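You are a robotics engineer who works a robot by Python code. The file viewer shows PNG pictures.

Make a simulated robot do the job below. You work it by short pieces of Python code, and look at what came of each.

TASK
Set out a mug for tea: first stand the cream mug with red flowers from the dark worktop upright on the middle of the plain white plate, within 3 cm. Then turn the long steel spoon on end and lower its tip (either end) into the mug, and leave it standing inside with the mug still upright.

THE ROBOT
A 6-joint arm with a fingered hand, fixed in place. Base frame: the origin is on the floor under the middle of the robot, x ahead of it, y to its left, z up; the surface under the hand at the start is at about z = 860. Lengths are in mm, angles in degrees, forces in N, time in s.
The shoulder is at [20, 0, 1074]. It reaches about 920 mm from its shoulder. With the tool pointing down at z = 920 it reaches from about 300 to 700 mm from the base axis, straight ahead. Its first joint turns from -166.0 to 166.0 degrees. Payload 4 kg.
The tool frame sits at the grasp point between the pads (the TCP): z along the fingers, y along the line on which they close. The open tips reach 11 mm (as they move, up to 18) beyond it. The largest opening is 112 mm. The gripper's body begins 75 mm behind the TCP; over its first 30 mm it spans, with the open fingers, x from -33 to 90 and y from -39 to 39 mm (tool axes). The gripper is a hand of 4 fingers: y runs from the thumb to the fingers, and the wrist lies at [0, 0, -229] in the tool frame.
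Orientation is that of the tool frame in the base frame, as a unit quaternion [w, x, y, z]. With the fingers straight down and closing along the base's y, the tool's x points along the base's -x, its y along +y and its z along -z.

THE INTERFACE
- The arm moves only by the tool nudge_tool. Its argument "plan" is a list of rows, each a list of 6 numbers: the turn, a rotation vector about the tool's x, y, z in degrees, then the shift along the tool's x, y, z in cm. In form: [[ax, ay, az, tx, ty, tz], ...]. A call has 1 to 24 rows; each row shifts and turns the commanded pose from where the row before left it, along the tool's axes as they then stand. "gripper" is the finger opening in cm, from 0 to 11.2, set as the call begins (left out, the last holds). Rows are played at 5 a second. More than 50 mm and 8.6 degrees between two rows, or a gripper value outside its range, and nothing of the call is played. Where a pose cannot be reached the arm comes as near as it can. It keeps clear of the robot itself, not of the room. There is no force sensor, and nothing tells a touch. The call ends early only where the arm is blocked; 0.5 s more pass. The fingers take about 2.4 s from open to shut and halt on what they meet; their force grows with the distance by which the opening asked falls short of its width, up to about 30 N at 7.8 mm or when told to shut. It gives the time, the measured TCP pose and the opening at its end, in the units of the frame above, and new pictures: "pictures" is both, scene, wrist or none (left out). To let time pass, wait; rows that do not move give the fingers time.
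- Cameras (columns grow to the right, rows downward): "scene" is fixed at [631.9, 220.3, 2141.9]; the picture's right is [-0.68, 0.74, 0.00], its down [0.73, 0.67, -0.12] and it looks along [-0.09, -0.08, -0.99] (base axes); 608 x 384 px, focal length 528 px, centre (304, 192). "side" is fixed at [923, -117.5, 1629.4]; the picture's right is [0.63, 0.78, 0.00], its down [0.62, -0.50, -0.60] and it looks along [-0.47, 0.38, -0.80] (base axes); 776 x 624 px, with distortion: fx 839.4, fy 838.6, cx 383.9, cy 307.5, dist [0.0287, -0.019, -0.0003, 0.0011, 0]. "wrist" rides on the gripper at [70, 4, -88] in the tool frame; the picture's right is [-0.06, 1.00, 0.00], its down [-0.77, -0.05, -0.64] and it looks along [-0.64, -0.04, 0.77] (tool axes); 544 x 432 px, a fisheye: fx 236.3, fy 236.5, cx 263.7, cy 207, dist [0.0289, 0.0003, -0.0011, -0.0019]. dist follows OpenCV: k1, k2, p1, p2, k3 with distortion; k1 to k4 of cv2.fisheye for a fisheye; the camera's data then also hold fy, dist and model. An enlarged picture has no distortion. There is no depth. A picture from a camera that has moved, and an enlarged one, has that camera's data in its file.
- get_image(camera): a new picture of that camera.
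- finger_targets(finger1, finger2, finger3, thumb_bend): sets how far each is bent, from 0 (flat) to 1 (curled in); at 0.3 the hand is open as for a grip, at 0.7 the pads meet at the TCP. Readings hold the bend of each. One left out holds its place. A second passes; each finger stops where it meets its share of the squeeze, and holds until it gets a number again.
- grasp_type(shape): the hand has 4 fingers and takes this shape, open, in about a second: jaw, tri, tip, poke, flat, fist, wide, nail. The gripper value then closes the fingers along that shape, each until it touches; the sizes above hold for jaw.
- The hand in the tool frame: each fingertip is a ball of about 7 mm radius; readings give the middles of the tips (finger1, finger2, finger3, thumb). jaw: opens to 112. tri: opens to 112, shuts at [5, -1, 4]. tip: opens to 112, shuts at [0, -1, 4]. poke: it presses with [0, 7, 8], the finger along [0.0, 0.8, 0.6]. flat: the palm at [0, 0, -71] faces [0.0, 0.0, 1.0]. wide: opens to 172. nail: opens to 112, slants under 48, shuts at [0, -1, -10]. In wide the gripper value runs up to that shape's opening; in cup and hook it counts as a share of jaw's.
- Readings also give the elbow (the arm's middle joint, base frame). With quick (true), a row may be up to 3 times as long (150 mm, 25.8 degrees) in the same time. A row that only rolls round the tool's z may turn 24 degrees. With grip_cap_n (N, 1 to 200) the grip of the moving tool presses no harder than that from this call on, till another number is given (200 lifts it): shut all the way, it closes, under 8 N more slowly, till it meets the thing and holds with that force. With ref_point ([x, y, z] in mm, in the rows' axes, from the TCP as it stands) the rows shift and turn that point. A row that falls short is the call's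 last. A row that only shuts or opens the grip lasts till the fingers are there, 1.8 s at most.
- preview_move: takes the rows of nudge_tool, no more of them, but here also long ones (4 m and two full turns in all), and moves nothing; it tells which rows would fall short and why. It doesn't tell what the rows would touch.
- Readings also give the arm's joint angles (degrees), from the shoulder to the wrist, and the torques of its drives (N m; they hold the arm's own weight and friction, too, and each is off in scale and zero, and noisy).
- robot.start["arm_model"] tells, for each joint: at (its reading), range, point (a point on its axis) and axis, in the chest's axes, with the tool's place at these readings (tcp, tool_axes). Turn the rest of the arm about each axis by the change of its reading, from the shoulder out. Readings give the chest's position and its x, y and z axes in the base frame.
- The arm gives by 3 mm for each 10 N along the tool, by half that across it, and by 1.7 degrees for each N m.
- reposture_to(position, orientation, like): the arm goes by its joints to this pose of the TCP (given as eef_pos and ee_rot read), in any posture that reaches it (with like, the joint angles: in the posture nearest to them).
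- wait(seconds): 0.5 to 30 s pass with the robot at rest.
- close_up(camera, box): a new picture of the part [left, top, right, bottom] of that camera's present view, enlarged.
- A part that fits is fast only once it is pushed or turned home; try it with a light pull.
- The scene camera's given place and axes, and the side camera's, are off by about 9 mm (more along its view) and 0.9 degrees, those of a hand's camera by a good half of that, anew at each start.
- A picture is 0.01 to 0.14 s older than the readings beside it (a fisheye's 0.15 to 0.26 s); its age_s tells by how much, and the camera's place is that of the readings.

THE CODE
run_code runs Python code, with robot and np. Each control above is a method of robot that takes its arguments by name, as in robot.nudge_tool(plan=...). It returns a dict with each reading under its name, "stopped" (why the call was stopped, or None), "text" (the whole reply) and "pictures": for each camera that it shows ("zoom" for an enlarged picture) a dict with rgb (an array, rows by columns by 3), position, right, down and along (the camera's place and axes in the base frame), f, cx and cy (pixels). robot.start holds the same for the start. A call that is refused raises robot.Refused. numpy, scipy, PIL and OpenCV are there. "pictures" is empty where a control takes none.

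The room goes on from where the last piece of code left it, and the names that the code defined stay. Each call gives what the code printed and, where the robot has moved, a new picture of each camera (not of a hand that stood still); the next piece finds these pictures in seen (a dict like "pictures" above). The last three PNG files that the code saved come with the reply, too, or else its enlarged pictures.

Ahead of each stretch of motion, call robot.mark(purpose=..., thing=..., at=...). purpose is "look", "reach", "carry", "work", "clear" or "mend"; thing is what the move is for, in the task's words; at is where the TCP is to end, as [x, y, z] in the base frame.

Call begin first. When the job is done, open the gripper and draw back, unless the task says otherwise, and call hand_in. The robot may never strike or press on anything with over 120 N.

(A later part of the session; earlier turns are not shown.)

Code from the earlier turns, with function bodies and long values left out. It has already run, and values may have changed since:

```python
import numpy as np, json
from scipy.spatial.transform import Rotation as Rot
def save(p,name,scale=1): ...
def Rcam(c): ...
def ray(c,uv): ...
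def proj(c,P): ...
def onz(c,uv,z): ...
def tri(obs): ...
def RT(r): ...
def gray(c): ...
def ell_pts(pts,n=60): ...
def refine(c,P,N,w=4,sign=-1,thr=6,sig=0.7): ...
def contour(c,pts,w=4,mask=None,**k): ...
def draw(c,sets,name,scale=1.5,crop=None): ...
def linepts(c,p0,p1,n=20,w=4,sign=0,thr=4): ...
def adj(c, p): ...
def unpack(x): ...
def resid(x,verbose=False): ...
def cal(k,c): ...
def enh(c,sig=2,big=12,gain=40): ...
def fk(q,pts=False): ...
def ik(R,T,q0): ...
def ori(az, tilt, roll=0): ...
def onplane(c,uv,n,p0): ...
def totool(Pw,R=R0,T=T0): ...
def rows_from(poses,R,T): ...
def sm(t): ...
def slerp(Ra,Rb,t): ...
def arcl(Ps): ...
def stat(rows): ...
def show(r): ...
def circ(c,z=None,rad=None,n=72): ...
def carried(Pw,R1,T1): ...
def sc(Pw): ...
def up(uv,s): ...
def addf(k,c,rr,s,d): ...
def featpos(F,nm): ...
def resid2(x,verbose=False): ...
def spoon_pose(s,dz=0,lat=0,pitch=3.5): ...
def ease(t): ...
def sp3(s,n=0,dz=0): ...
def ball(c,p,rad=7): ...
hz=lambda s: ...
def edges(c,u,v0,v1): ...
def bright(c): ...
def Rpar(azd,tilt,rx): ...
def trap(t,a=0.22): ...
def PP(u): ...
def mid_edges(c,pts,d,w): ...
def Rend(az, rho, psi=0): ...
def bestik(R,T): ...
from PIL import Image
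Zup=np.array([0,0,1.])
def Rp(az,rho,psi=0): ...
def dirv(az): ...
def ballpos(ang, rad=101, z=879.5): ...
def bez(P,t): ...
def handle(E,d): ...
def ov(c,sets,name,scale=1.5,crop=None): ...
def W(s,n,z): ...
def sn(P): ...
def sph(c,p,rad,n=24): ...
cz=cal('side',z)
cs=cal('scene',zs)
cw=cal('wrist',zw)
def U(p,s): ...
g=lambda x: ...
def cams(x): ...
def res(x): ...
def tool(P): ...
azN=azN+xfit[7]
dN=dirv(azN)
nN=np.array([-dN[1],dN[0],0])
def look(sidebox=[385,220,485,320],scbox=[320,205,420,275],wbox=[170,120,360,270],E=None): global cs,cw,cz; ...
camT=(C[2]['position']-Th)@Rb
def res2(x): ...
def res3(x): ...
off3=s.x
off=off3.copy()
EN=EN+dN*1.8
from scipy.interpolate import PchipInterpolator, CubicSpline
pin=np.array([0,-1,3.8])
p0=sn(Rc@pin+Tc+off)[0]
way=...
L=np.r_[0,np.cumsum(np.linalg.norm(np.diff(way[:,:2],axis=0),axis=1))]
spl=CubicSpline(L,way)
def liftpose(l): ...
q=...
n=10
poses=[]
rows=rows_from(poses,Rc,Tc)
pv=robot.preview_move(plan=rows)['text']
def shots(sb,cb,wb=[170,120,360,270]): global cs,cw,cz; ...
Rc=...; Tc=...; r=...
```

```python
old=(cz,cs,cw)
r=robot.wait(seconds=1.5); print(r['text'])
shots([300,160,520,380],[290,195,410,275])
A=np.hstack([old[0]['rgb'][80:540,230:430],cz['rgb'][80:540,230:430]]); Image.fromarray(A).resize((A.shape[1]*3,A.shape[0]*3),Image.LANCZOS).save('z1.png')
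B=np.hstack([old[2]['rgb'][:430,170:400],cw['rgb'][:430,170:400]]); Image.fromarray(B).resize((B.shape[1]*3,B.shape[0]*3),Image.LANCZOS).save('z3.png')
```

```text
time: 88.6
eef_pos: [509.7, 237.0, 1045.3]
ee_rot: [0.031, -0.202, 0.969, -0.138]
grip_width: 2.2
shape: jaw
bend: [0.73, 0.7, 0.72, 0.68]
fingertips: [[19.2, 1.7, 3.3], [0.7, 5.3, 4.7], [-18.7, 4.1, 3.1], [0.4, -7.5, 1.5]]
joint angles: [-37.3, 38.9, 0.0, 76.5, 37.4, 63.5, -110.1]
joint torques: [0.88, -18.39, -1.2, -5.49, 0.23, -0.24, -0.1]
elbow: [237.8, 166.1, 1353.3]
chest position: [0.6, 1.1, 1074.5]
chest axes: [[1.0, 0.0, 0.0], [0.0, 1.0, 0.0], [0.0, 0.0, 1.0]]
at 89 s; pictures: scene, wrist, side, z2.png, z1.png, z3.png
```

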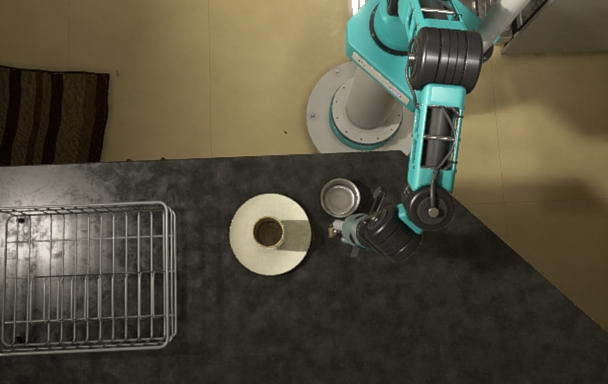

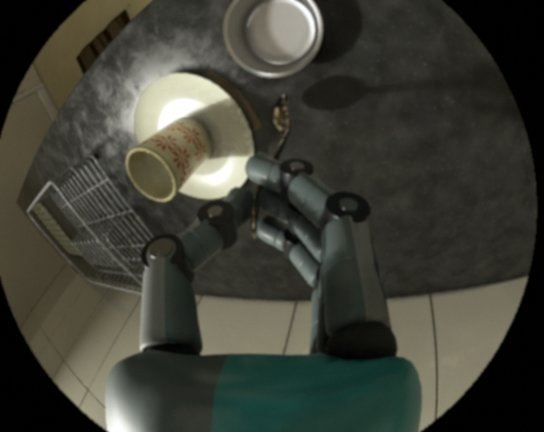

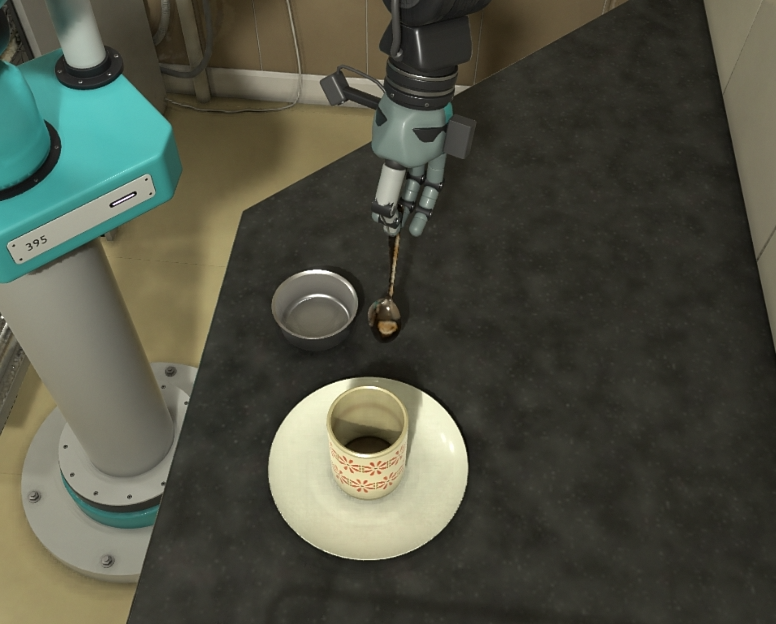

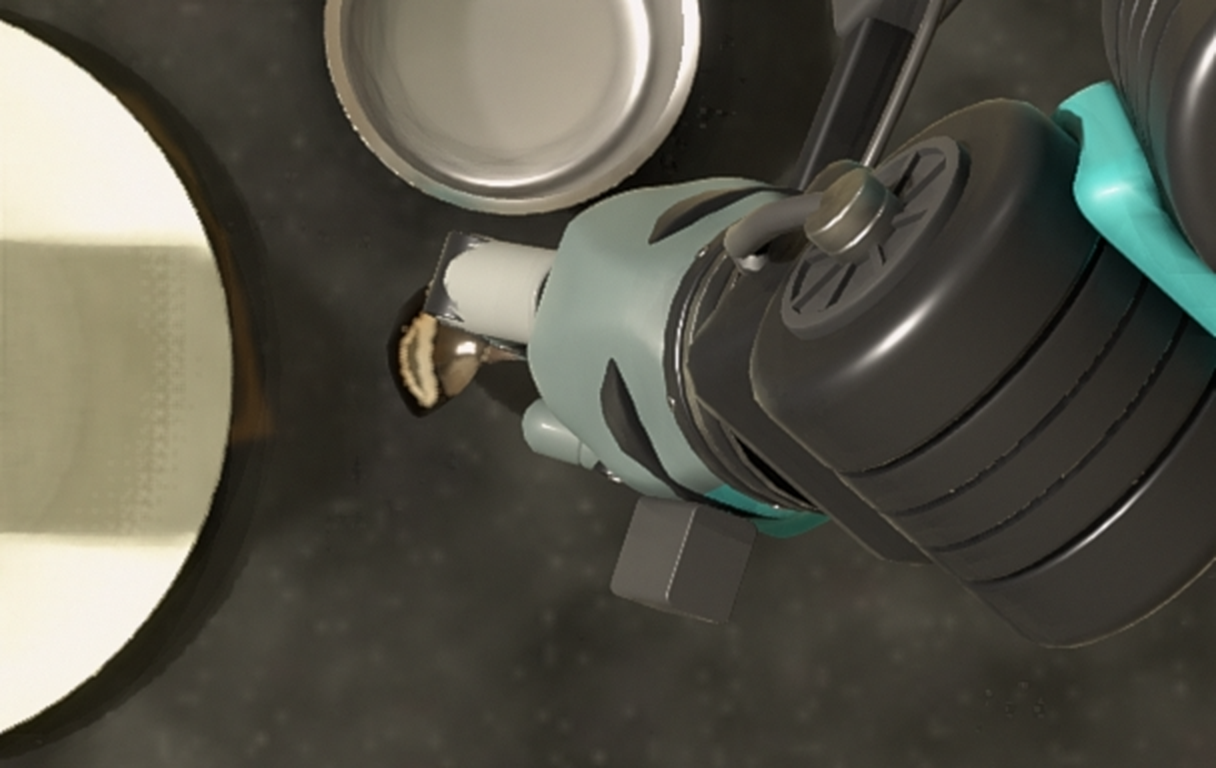

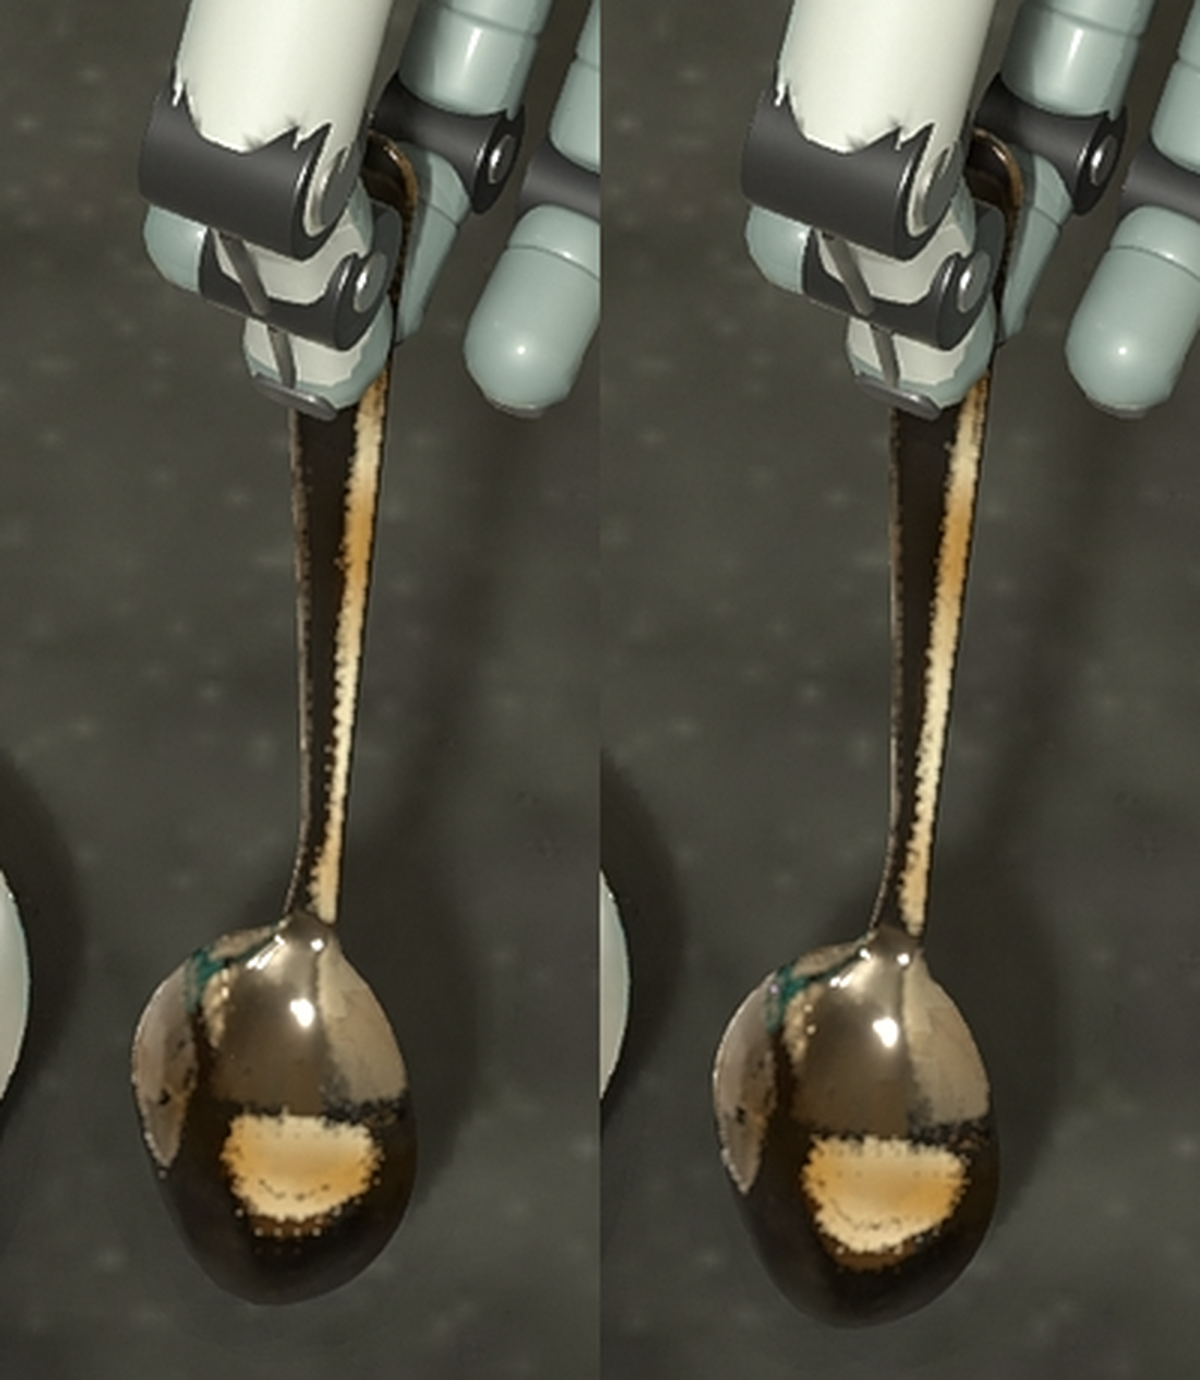

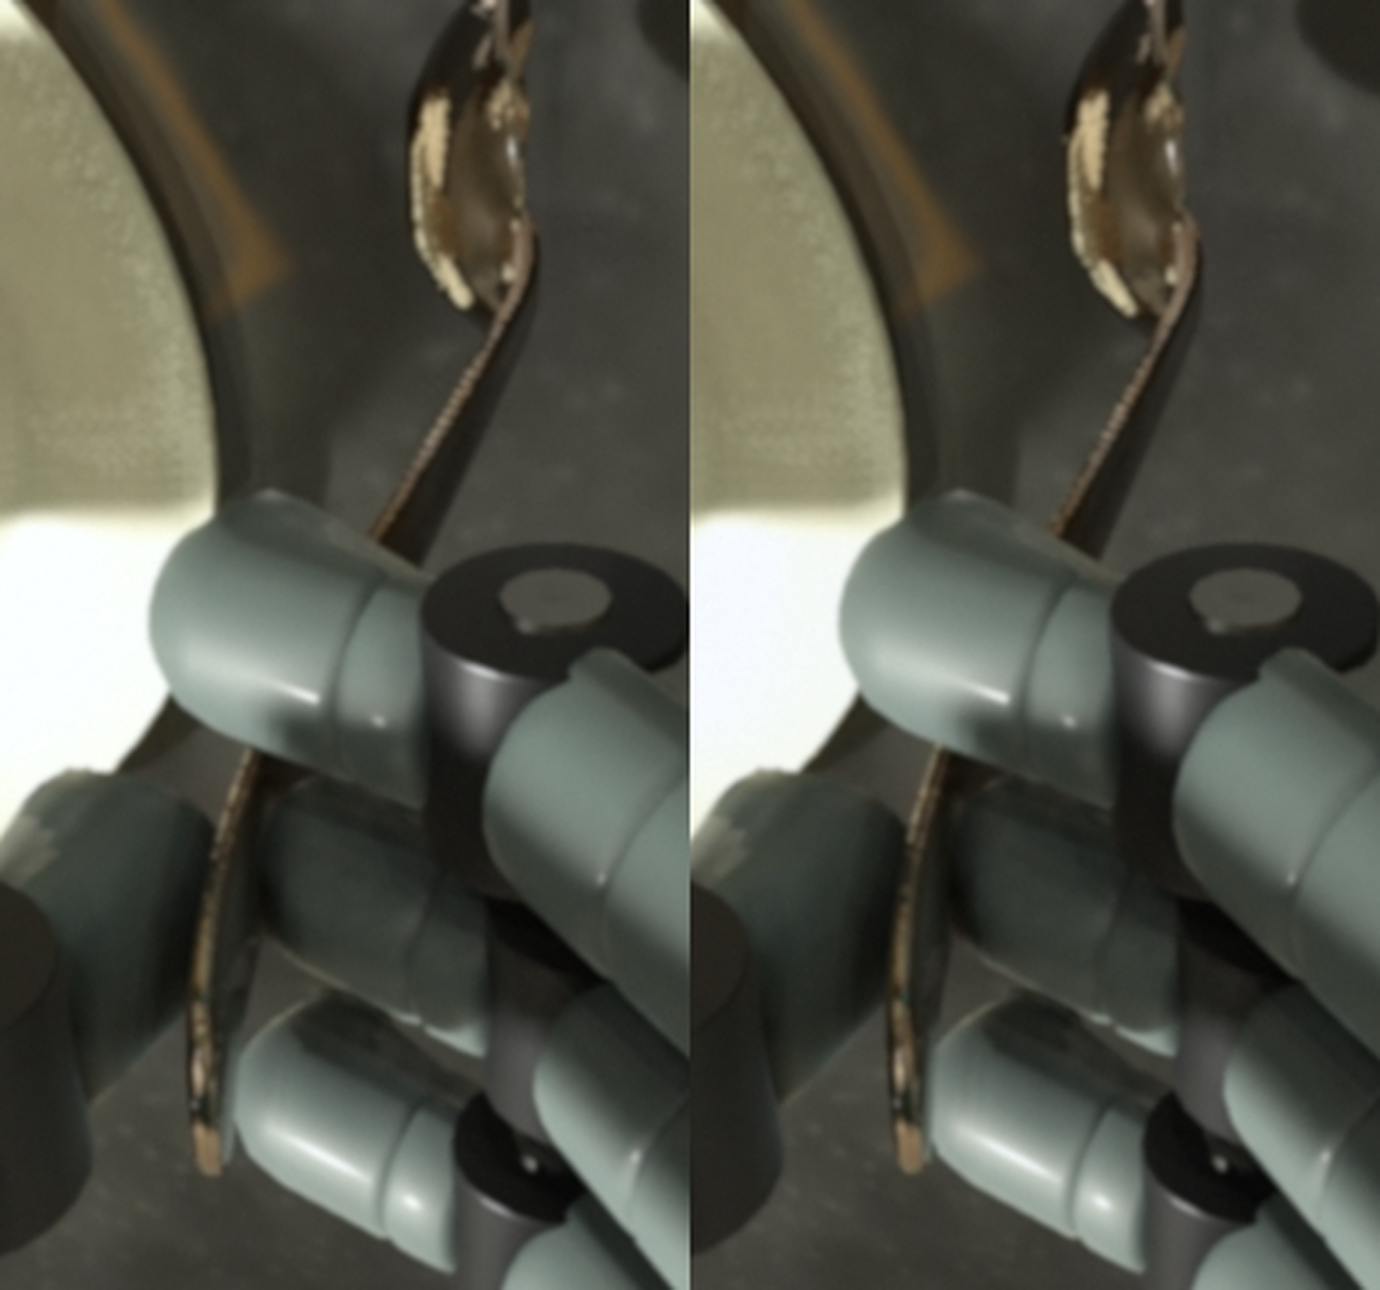

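```python
wf=cal('wrist',robot.close_up(camera='wrist',box=[235,70,330,170])['pictures']['zoom']); 
im=np.clip((wf['rgb']/255.)**0.6*255,0,255).astype(np.uint8); Image.fromarray(im).resize((im.shape[1]*2,im.shape[0]*2),Image.LANCZOS).save('z3.png')
print(wf['rgb'].shape, wf['position']-(Tc+off+Rc@camT))
Rr,Tr=RT(r); print(Tr-Tc)
def Rm_(az,tau,rho=0):
    # tool z leans by tau towards azimuth az, tool y horizontal at az+90; then rho about tool x (fingers low)
    d=dirv(az); t=np.radians(tau); z=np.sin(t)*d-np.cos(t)*Zup; y=dirv(az+90); x=np.cross(y,z)
    return np.c_[x,y,z]@Rot.from_rotvec([np.radians(rho),0,0]).as_matrix()
print(np.round(Rm_(10,0,16),2)); print(np.round(Rp(-80,16,0),2))
qn=np.array(r['joint angles'],float)
for zt in (1160,1150,1100,1045):
  for tau in (0,5,10,15,20,25,30):
    q,e=ik(Rm_(10,tau),np.array([621.9,110.6,zt]),np.array([-10,35,0,70,0,60,-80.])); print(zt,tau,np.round(q).astype(int).tolist(),round(e,1))
```

```text
(544, 544, 3) [-0.33 -1.56  2.57]
[1.02 1.85 0.12]
[[-0.98 -0.17  0.05]
 [-0.17  0.95 -0.27]
 [ 0.   -0.28 -0.96]]
[[-0.98 -0.17  0.05]
 [-0.17  0.95 -0.27]
 [-0.   -0.28 -0.96]]
1160 0 [-10, 51, 0, 28, 0, 101, -90] 0.0
1160 5 [-11, 43, 0, 43, 3, 88, -92] 0.0
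1160 10 [-11, 38, 0, 53, 0, 78, -90] 0.0
1160 15 [-11, 34, 0, 62, 0, 69, -90] 0.0
1160 20 [-11, 31, 0, 69, 0, 60, -90] 0.0
1160 25 [-11, 28, 0, 76, 0, 51, -90] 0.0
1160 30 [-11, 25, 0, 82, 0, 43, -90] 0.0
1150 0 [-10, 49, 0, 33, 0, 98, -90] 0.0
1150 5 [-11, 43, 0, 46, 1, 86, -90] 0.0
1150 10 [-10, 38, 0, 56, 0, 76, -90] 0.0
1150 15 [-11, 34, 0, 64, 0, 67, -90] 0.0
1150 20 [-11, 31, 0, 71, 0, 58, -90] 0.0
1150 25 [-11, 28, 0, 77, 0, 50, -90] 0.0
1150 30 [-11, 25, 0, 83, 0, 41, -90] 0.0
1100 0 [-10, 47, 0, 47, 0, 86, -90] 0.0
1100 5 [-10, 42, 0, 57, 0, 76, -90] 0.0
1100 10 [-10, 38, 0, 65, 0, 67, -90] 0.0
1100 15 [-10, 35, 0, 72, 0, 58, -90] 0.0
1100 20 [-11, 32, 0, 78, 0, 50, -90] 0.0
1100 25 [-11, 30, 0, 84, 0, 41, -90] 0.0
1100 30 [-11, 28, 0, 90, 0, 33, -90] 0.0
1045 0 [-10, 47, 0, 57, 0, 76, -90] 0.0
1045 5 [-10, 43, 0, 65, 0, 67, -90] 0.0
1045 10 [-10, 40, 0, 72, 0, 58, -90] 0.0
1045 15 [-10, 37, 0, 78, 0, 50, -90] 0.0
1045 20 [-11, 35, 0, 84, 0, 41, -90] 0.0
1045 25 [-11, 33, 0, 90, 0, 33, -90] 0.0
1045 30 [-11, 31, 0, 95, 0, 24, -90] 0.0
at 89 s; pictures: z3.png
```

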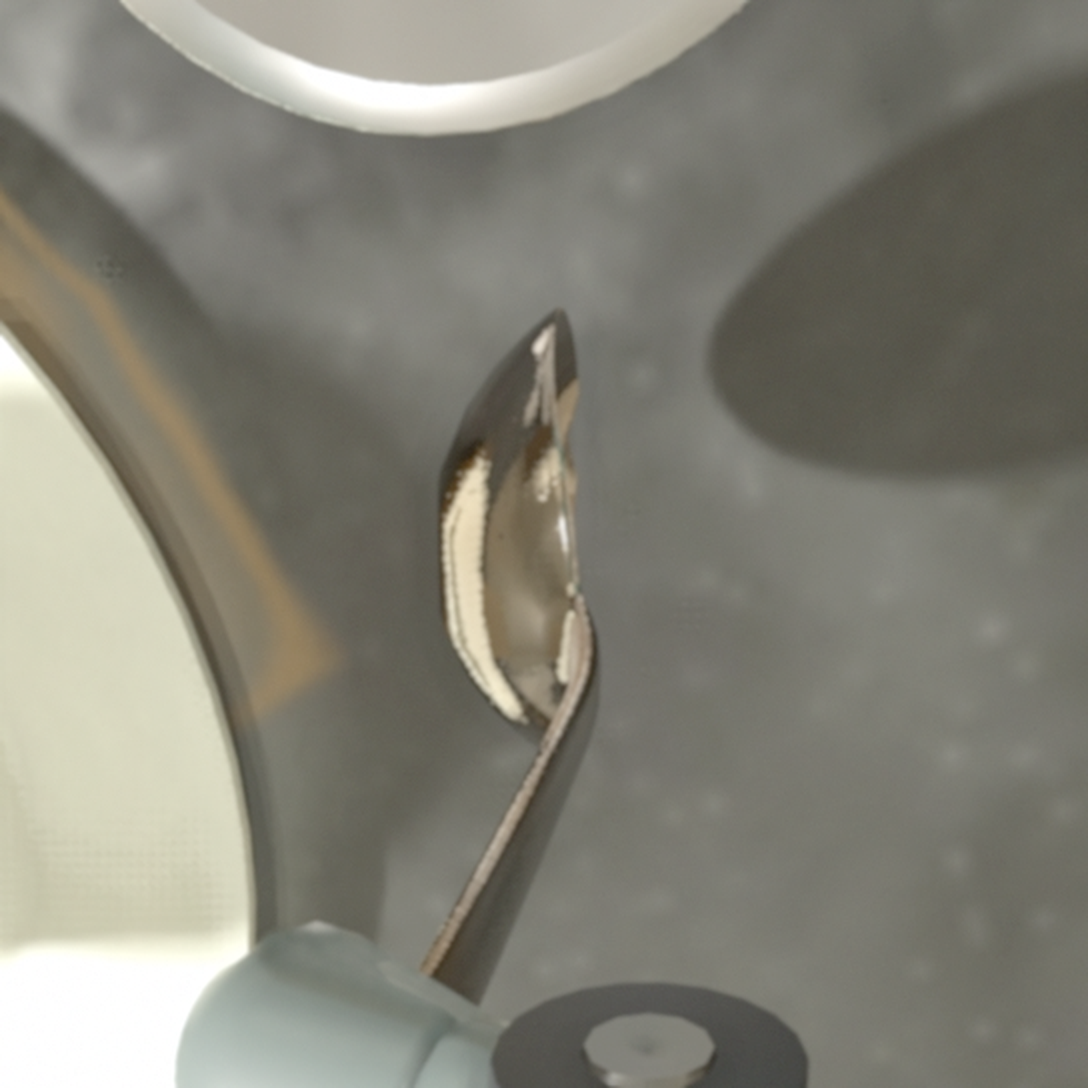

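```python
off=np.array([0.3,1.3,-1.2]); wf['position']=Tc+off+Rc@camT
t1=tri([(cz,(316.7,522.0)),(wf,U((560,325),2))]); print(t1)
nk=tri([(cz,((897-600)/3+230,930/3+80)),(wf,U((575,610),2))]); print(nk)
tipw=g(t1); tipT=(tipw-Tc-off)@Rc; print('tip in tool',tipT,'len from pinch',np.linalg.norm(tipT-pin),'rel. pinch world',tipw-(Rc@pin+Tc+off), sn(tipw),sn(Rc@pin+Tc+off))
print('neck in tool',(g(nk)-Tc-off)@Rc)
```

```text
(array([512.06, 214.51, 862.42]), [5.4, 5.4])
(array([509.08, 228.42, 933.21]), [0.5, 0.5])
tip in tool [  5.89  29.52 180.42] len from pinch 179.33029366418737 rel. pinch world [   2.29  -20.1  -178.19] [[115.59   0.24 862.42]] [[  96.04    5.45 1040.6 ]]
neck in tool [  3.1   23.41 108.52]
at 89 s; pictures: none, as the robot has not moved
```

```python
pw=Rc@pin+Tc+off
d_=ray(cz,(316.7,522.0))[0]; o=cz['position']; ts=np.linspace(800,1100,3001); Pp=o+np.outer(ts,d_)
i=np.argmin(np.abs(np.linalg.norm(Pp-pw,axis=1)-168.5)+(Pp[:,2]>900)*1e3); tipw=Pp[i]
tipT=(tipw-Tc-off)@Rc; print(tipw,'tool',tipT,'rel',tipw-pw,sn(tipw))
print('wrist px',proj(wf,tipw)*2)
Rm=Rm_(10,8,3)
ptop=np.array([621.9-6,110.6-2,959.7+22+168.5])
Ttop=ptop-Rm@pin-off
n=16; poses=[]
ctrl=[Tc,Tc+[0,-3,95],Ttop+[-75,85,22],Ttop]
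uu=np.linspace(0,1,400); pts=np.array([bez(ctrl,u) for u in uu]); Ls=np.r_[0,np.cumsum(np.linalg.norm(np.diff(pts,axis=0),axis=1))]
q=qn.copy()
for i in range(1,n+1):
    t=i/n; u=sm(t)*0.6+trap(t,0.3)*0.4; T=bez(ctrl,np.interp(u*Ls[-1],Ls,uu)); R=slerp(Rc,Rm,u); poses.append((R,T))
    p=R@pin+T+off; tp=p+(tipw-pw)*[1-u,1-u,1]; q,e=ik(R,T,q)
    print(np.round(T),'tip z',round(tp[2]),'r to mug',round(np.linalg.norm(tp[:2]-[621.9,110.6])),np.round(q).astype(int).tolist(),round(e,1))
rows=rows_from(poses,Rc,Tc); stat(rows)
pv=robot.preview_move(plan=rows)['text']; print(pv); poses3,rows3=poses,rows
```

```text
[520.66 214.34 873.66] tool [ -1.93  22.98 170.6 ] rel [  10.88  -20.26 -166.95] [[118.88   8.18 873.66]]
wrist px [[531.36 468.05]]
[ 509.  235. 1048.] tip z 876 r to mug 145 [-37, 39, 0, 76, 37, 64, -110] 0.0
[ 509.  235. 1055.] tip z 883 r to mug 145 [-37, 38, 0, 76, 38, 65, -110] 0.0
[ 509.  234. 1066.] tip z 895 r to mug 146 [-37, 38, 0, 75, 38, 66, -111] 0.0
[ 511.  232. 1082.] tip z 910 r to mug 145 [-36, 37, 0, 73, 40, 68, -112] 0.0
[ 513.  228. 1100.] tip z 928 r to mug 142 [-36, 36, 0, 71, 42, 70, -114] 0.0
[ 519.  221. 1119.] tip z 947 r to mug 135 [-35, 36, 0, 67, 46, 72, -118] 0.0
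[ 527.  211. 1135.] tip z 964 r to mug 124 [-34, 37, 0, 62, 51, 75, -124] 0.0
[ 538.  197. 1148.] tip z 977 r to mug 108 [-32, 39, 0, 55, 61, 78, -135] 0.9
[ 551.  182. 1156.] tip z 985 r to mug 90 [-29, 38, 0, 54, 57, 79, -133] 2.6
[ 565.  165. 1160.] tip z 989 r to mug 71 [-26, 39, 0, 53, 53, 80, -130] 2.7
[ 579.  150. 1161.] tip z 989 r to mug 53 [-24, 39, 0, 52, 48, 80, -127] 1.8
[ 591.  136. 1160.] tip z 989 r to mug 36 [-21, 40, 0, 50, 44, 81, -125] 0.4
[ 601.  124. 1159.] tip z 987 r to mug 22 [-20, 42, 0, 46, 49, 83, -130] 0.0
[ 609.  116. 1157.] tip z 985 r to mug 13 [-19, 44, 0, 43, 50, 84, -132] 0.0
[ 613.  110. 1156.] tip z 984 r to mug 8 [-18, 45, 0, 41, 51, 85, -133] 0.0
[ 615.  108. 1155.] tip z 983 r to mug 6 [-18, 45, 0, 41, 51, 85, -133] 0.0
n 16 mm [ 3.  7. 12. 15. 19. 21. 21. 22. 22. 21. 21. 19. 15. 12.  7.  3.] deg [0.2 0.6 0.9 1.3 1.6 1.7 1.8 1.8 1.8 1.8 1.7 1.6 1.3 0.9 0.6 0.2]
would fall short: row 9 (row 9: the arm can't take that pose from this posture; short by 13.0 mm and 1.0 degrees; another posture of the arm reaches the last pose)
fingertips at the last pose, as now bent (base frame): [[598.0, 107.0, 1149.0], [616.0, 115.0, 1150.0], [634.0, 116.0, 1154.0], [618.0, 101.0, 1153.0]]
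at 89 s; pictures: scene, wrist, side
```

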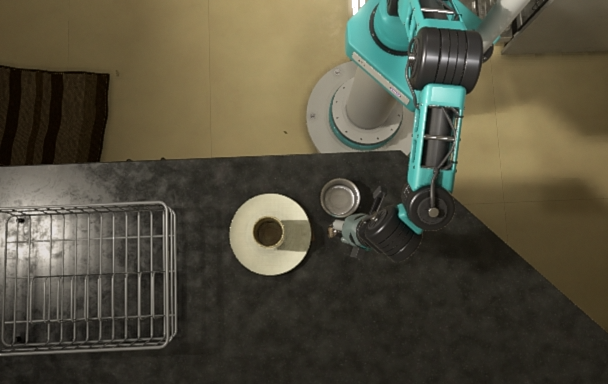

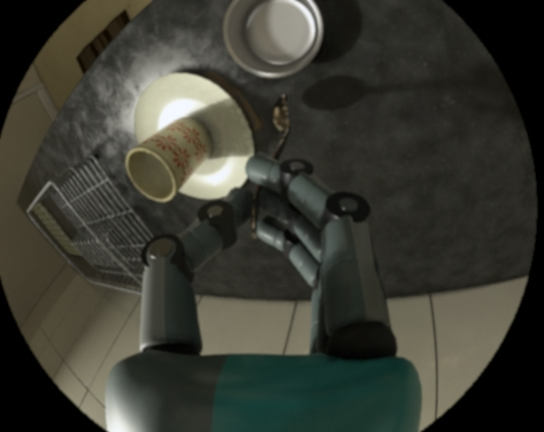

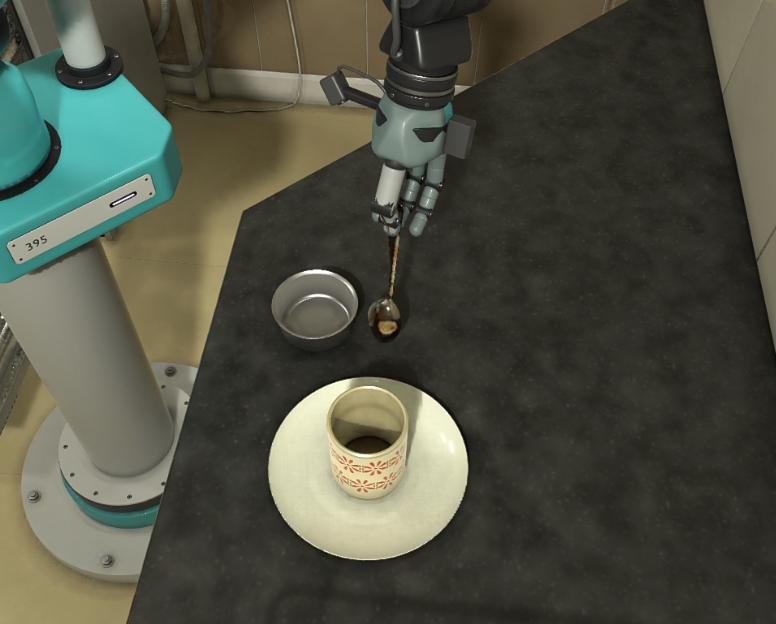

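```python
Rm=Rm_(10,14,0)
ptop=np.array([621.9-16,110.6-12,959.7+24+168.5])
Ttop=ptop-Rm@pin-off
n=17; poses=[]
ctrl=[Tc,Tc+[0,-6,95],Ttop+[-70,85,18],Ttop]
pts=np.array([bez(ctrl,u) for u in uu]); Ls=np.r_[0,np.cumsum(np.linalg.norm(np.diff(pts,axis=0),axis=1))]
q=qn.copy()
for i in range(1,n+1):
    t=i/n; u=sm(t)*0.6+trap(t,0.3)*0.4; T=bez(ctrl,np.interp(u*Ls[-1],Ls,uu)); R=slerp(Rc,Rm,sm(min(1,t/0.8))); poses.append((R,T))
    tp=R@tipT+T+off; tv=R@pin+T+off-[0,0,168.5]; q,e=ik(R,T,q)
    print(np.round(T),'stiff tip',np.round(tp),round(np.linalg.norm(tp[:2]-[621.9,110.6])),'hanging',np.round(tv),round(np.linalg.norm(tv[:2]-[621.9,110.6])),np.round(q).astype(int).tolist(),round(e,1))
rows=rows_from(poses,Rc,Tc); stat(rows)
pv=robot.preview_move(plan=rows)['text']; print(pv); poses3,rows3=poses,rows
```

```text
[ 509.  235. 1047.] stiff tip [521. 215. 876.] 145 hanging [510. 234. 874.] 167 [-37, 39, 0, 77, 37, 64, -109] 0.0
[ 509.  234. 1054.] stiff tip [522. 217. 882.] 146 hanging [510. 234. 881.] 167 [-37, 38, 0, 77, 36, 64, -108] 0.0
[ 509.  233. 1064.] stiff tip [524. 219. 892.] 146 hanging [510. 233. 891.] 166 [-36, 36, 0, 77, 34, 64, -107] 0.0
[ 510.  231. 1078.] stiff tip [527. 222. 905.] 146 hanging [511. 231. 904.] 164 [-35, 35, 0, 77, 33, 65, -105] 0.0
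[ 512.  227. 1094.] stiff tip [531. 223. 922.] 145 hanging [513. 227. 921.] 159 [-34, 33, 0, 77, 31, 65, -104] 0.0
[ 515.  221. 1111.] stiff tip [537. 222. 939.] 140 hanging [516. 220. 938.] 152 [-33, 31, 0, 77, 28, 66, -102] 0.0
[ 521.  211. 1128.] stiff tip [546. 218. 956.] 132 hanging [522. 211. 955.] 142 [-30, 29, 0, 76, 25, 67, -100] 0.0
[ 529.  198. 1142.] stiff tip [557. 211. 971.] 120 hanging [530. 198. 968.] 127 [-28, 28, 0, 76, 21, 67, -98] 0.0
[ 539.  183. 1152.] stiff tip [570. 202. 982.] 105 hanging [540. 184. 978.] 109 [-24, 27, 0, 75, 17, 67, -95] 0.0
[ 550.  168. 1158.] stiff tip [584. 191. 989.] 89 hanging [552. 168. 985.] 91 [-21, 27, 0, 74, 12, 67, -93] 0.0
[ 562.  152. 1161.] stiff tip [598. 179. 993.] 72 hanging [563. 152. 988.] 72 [-18, 27, 0, 74, 8, 66, -91] 0.0
[ 574.  137. 1162.] stiff tip [611. 166. 995.] 57 hanging [575. 137. 988.] 54 [-15, 28, 0, 73, 4, 66, -90] 0.0
[ 584.  123. 1161.] stiff tip [623. 154. 995.] 44 hanging [586. 124. 988.] 39 [-13, 29, 0, 71, 2, 66, -89] 0.0
[ 593.  113. 1160.] stiff tip [631. 144. 993.] 35 hanging [594. 113. 986.] 28 [-11, 30, 0, 70, 1, 67, -89] 0.0
[ 599.  105. 1158.] stiff tip [638. 136. 992.] 30 hanging [600. 105. 985.] 22 [-10, 31, 0, 68, 0, 67, -90] 0.0
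[ 603.  100. 1157.] stiff tip [642. 131. 991.] 29 hanging [605. 100. 984.] 20 [-10, 31, 0, 68, 0, 67, -90] 0.0
[ 605.   98. 1157.] stiff tip [643. 130. 991.] 29 hanging [606.  99. 984.] 20 [-9, 31, 0, 67, 0, 67, -90] 0.0
n 17 mm [ 2.  6. 10. 14. 17. 19. 20. 20. 21. 20. 20. 19. 17. 14. 10.  6.  2.] deg [0.4 1.  1.6 2.  2.3 2.5 2.6 2.6 2.5 2.2 1.9 1.4 0.8 0.1 0.  0.  0. ]
every row is in reach
fingertips at the last pose, as now bent (base frame): [[588.0, 98.0, 1149.0], [606.0, 105.0, 1152.0], [624.0, 106.0, 1158.0], [608.0, 91.0, 1154.0]]
at 89 s; pictures: scene, wrist, side
```

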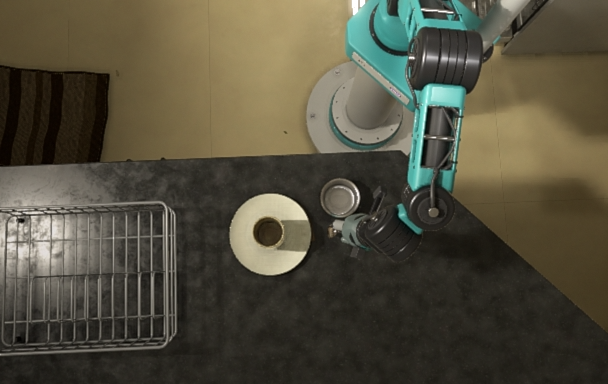

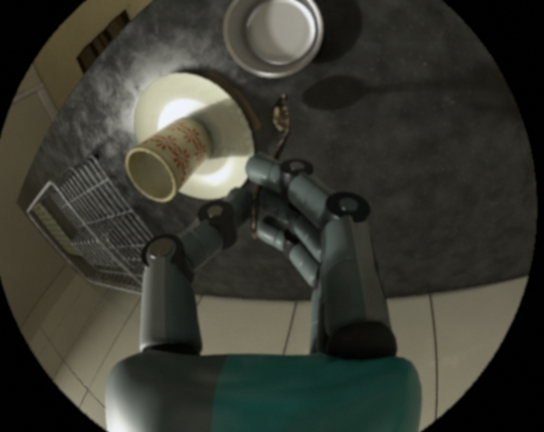

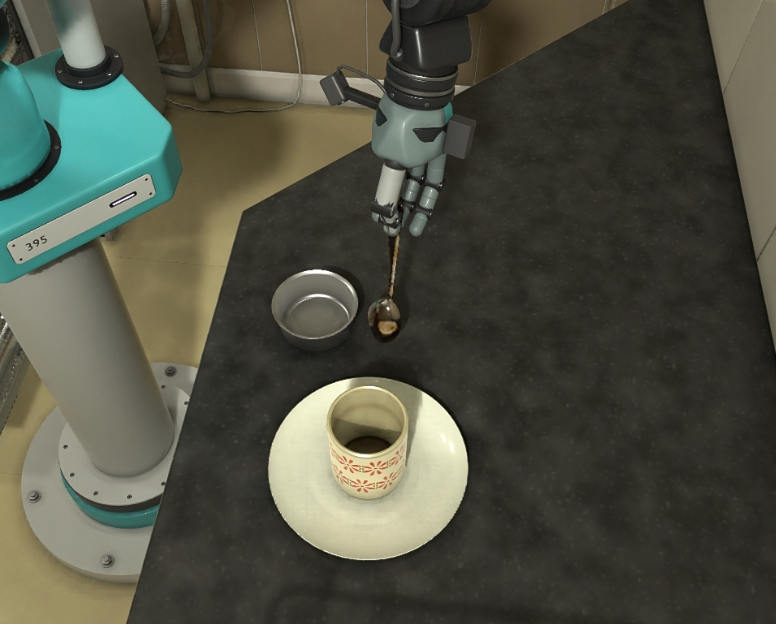

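```python
robot.mark(purpose='carry',thing='long steel spoon',at=[float(v) for v in np.round(poses3[-1][1])])
r=robot.nudge_tool(plan=rows3); Rc,Tc=poses3[-1]
print(r['text']); print(Tc)
shots([290,270,480,500],[225,190,325,270],[170,50,360,260])
```

```text
time: 92.4
eef_pos: [605.4, 98.3, 1156.6]
ee_rot: [0.123, -0.085, 0.989, 0.012]
grip_width: 1.2
shape: jaw
bend: [0.73, 0.7, 0.72, 0.68]
fingertips: [[19.7, 1.0, 2.9], [0.7, 5.3, 4.7], [-19.6, 2.6, 3.0], [0.4, -7.5, 1.5]]
joint angles: [-9.4, 31.5, 0.0, 66.9, -0.7, 67.6, -89.9]
joint torques: [1.12, -16.47, -1.23, -6.38, -0.07, -0.29, -0.15]
elbow: [252.3, 36.4, 1386.8]
joints allow a turn about the tool's z of: [260.0, -80.0]
chest position: [0.6, 1.1, 1074.5]
chest axes: [[1.0, 0.0, 0.0], [0.0, 1.0, 0.0], [0.0, 0.0, 1.0]]
[ 604.52   98.13 1157.09]
at 92 s; pictures: scene, wrist, side, z1.png, z2.png, z3.png
```

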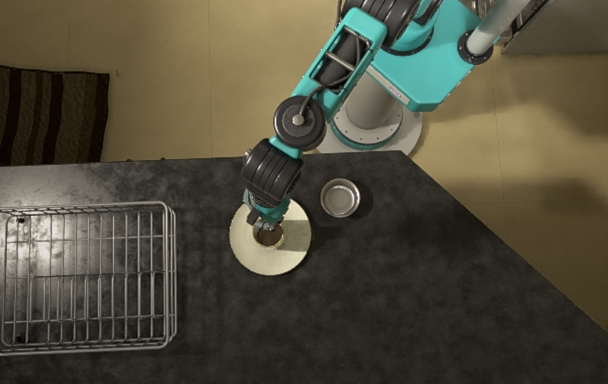

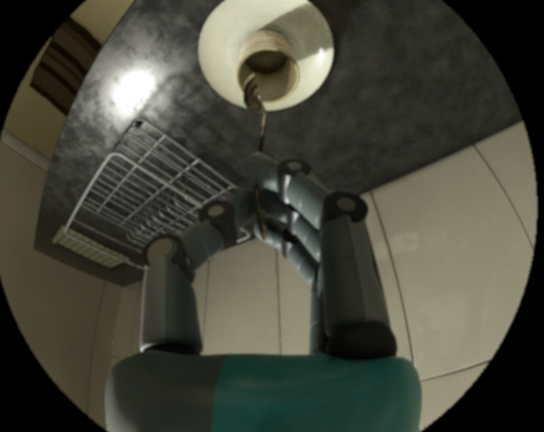

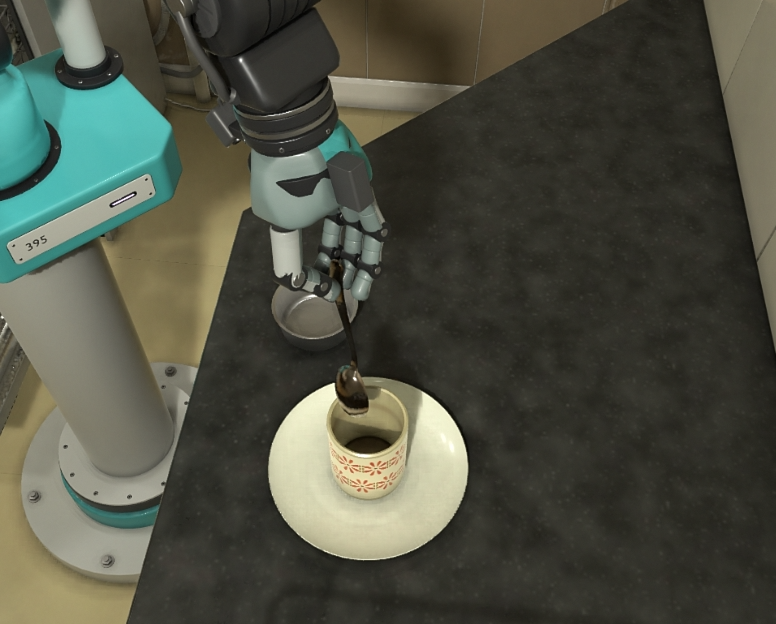

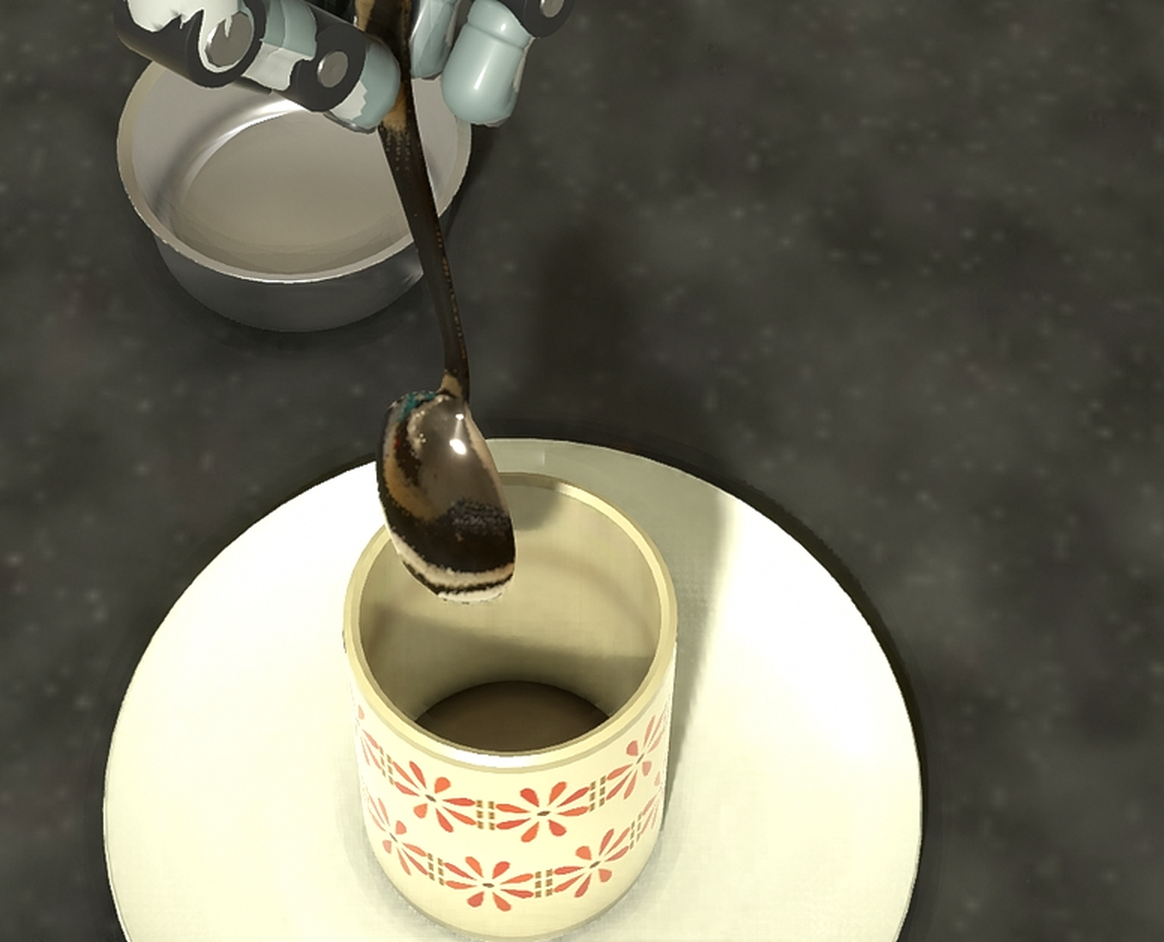

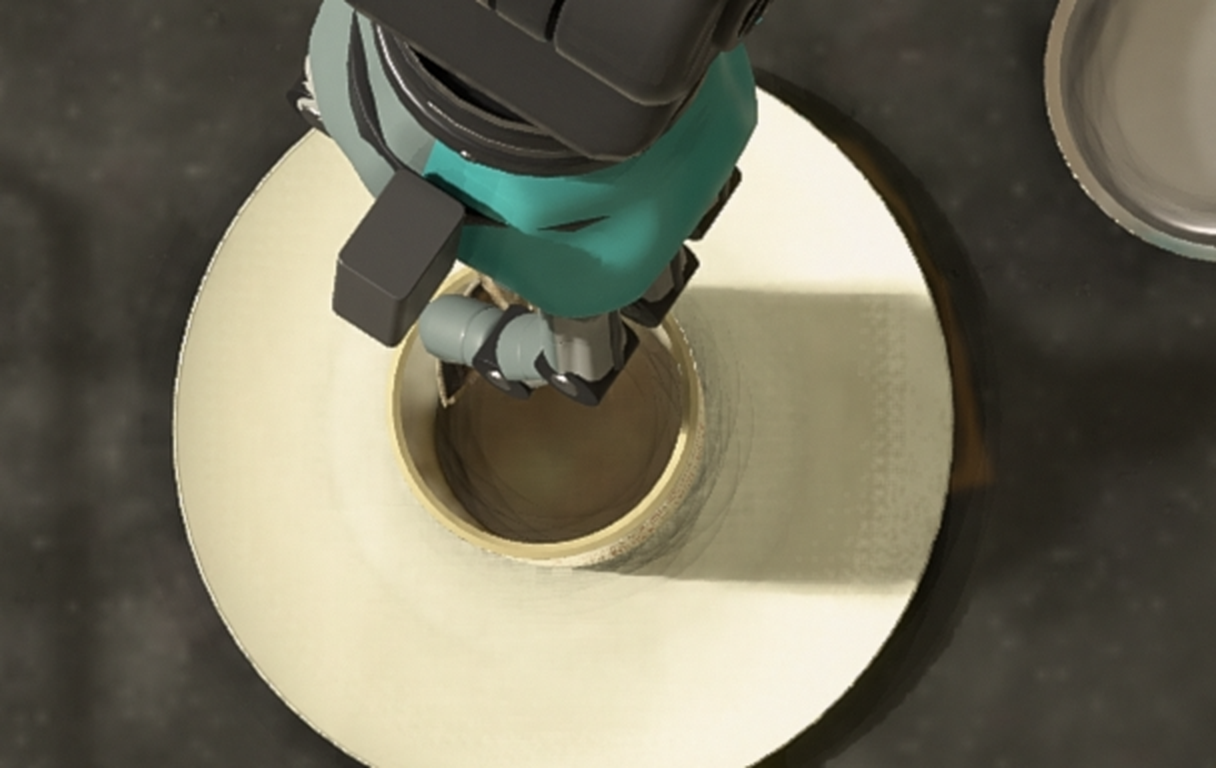

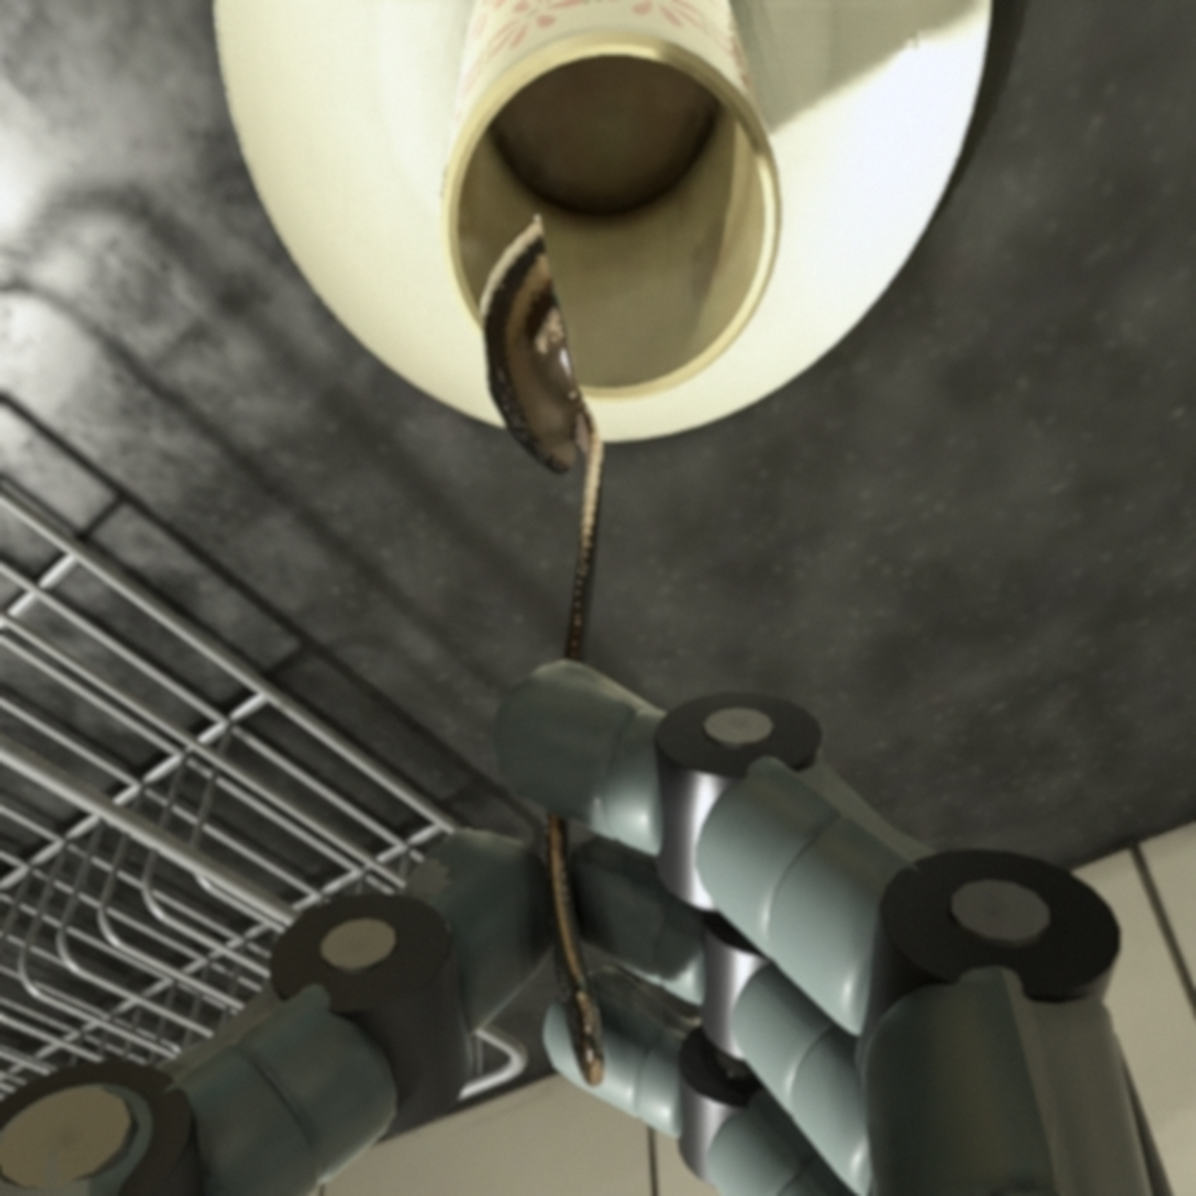

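```python
Rr,Tr=RT(r); print('reading-cmd',Tr-Tc)
mc=np.array([621.9,110.6,0]); er=dirv(10); et=dirv(100)
def rt(P): P=np.atleast_2d(P); return np.c_[(P-mc)@er,(P-mc)@et,P[:,2]]
nk=tri([(cz,U((455,392),1.5)),(cw,U((586,415),2.2))]); print('neck',nk,rt(g(nk)))
fe=tri([(cs,U((445,405),2)),(cw,U((565,470),2.2))]); print('far edge',fe,rt(g(fe)))
f3=tri([(cz,U((480,88),1.5)),(cs,U((450,322),2))]); print('finger3',f3,g(f3)-(Rc@np.array([-19,3,3.2])+Tc))
pw=Rc@pin+Tc+off; print('pinch',rt(pw))
for uv in [(465,602),(475,600),(455,600)]:
    d_=ray(cz,U(uv,1.5))[0]; o=cz['position']; ts=np.linspace(600,900,3001); Pp=o+np.outer(ts,d_)
    i=np.argmin(np.abs(np.linalg.norm(Pp-pw,axis=1)-168.5)+(Pp[:,2]>1050)*1e3); print('tip',rt(Pp[i]),proj(cw,Pp[i])*2.2)
tt=np.linspace(0,2*np.pi,48,endpoint=False); rim=np.c_[621.9+33.25*np.cos(tt),110.6+33.25*np.sin(tt),np.full(48,959.7)]
ov(cw,[rim],'z3.png',2.2); ov(cz,[rim],'z1.png',1.5)
```

```text
reading-cmd [ 0.88  0.17 -0.49]
neck (array([ 613.69,  103.8 , 1047.97]), [0.7, 0.7]) [[  -9.26   -5.27 1047.97]]
far edge (array([ 637.14,  101.54, 1026.57]), [0.6, 0.6]) [[  13.44  -11.57 1026.57]]
finger3 (array([ 624.13,  104.06, 1158.8 ]), [1.0, 1.0]) [ 1.21 -0.35  0.22]
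pinch [[ -17.84   -9.04 1152.2 ]]
tip [[ -0.08 -13.5  984.7 ]] [[548.02 293.95]]
tip [[  1.23 -11.76 984.78]] [[556.93 300.26]]
tip [[ -2.09 -14.47 984.53]] [[542.48 283.58]]
at 92 s; pictures: z3.png, z1.png
```

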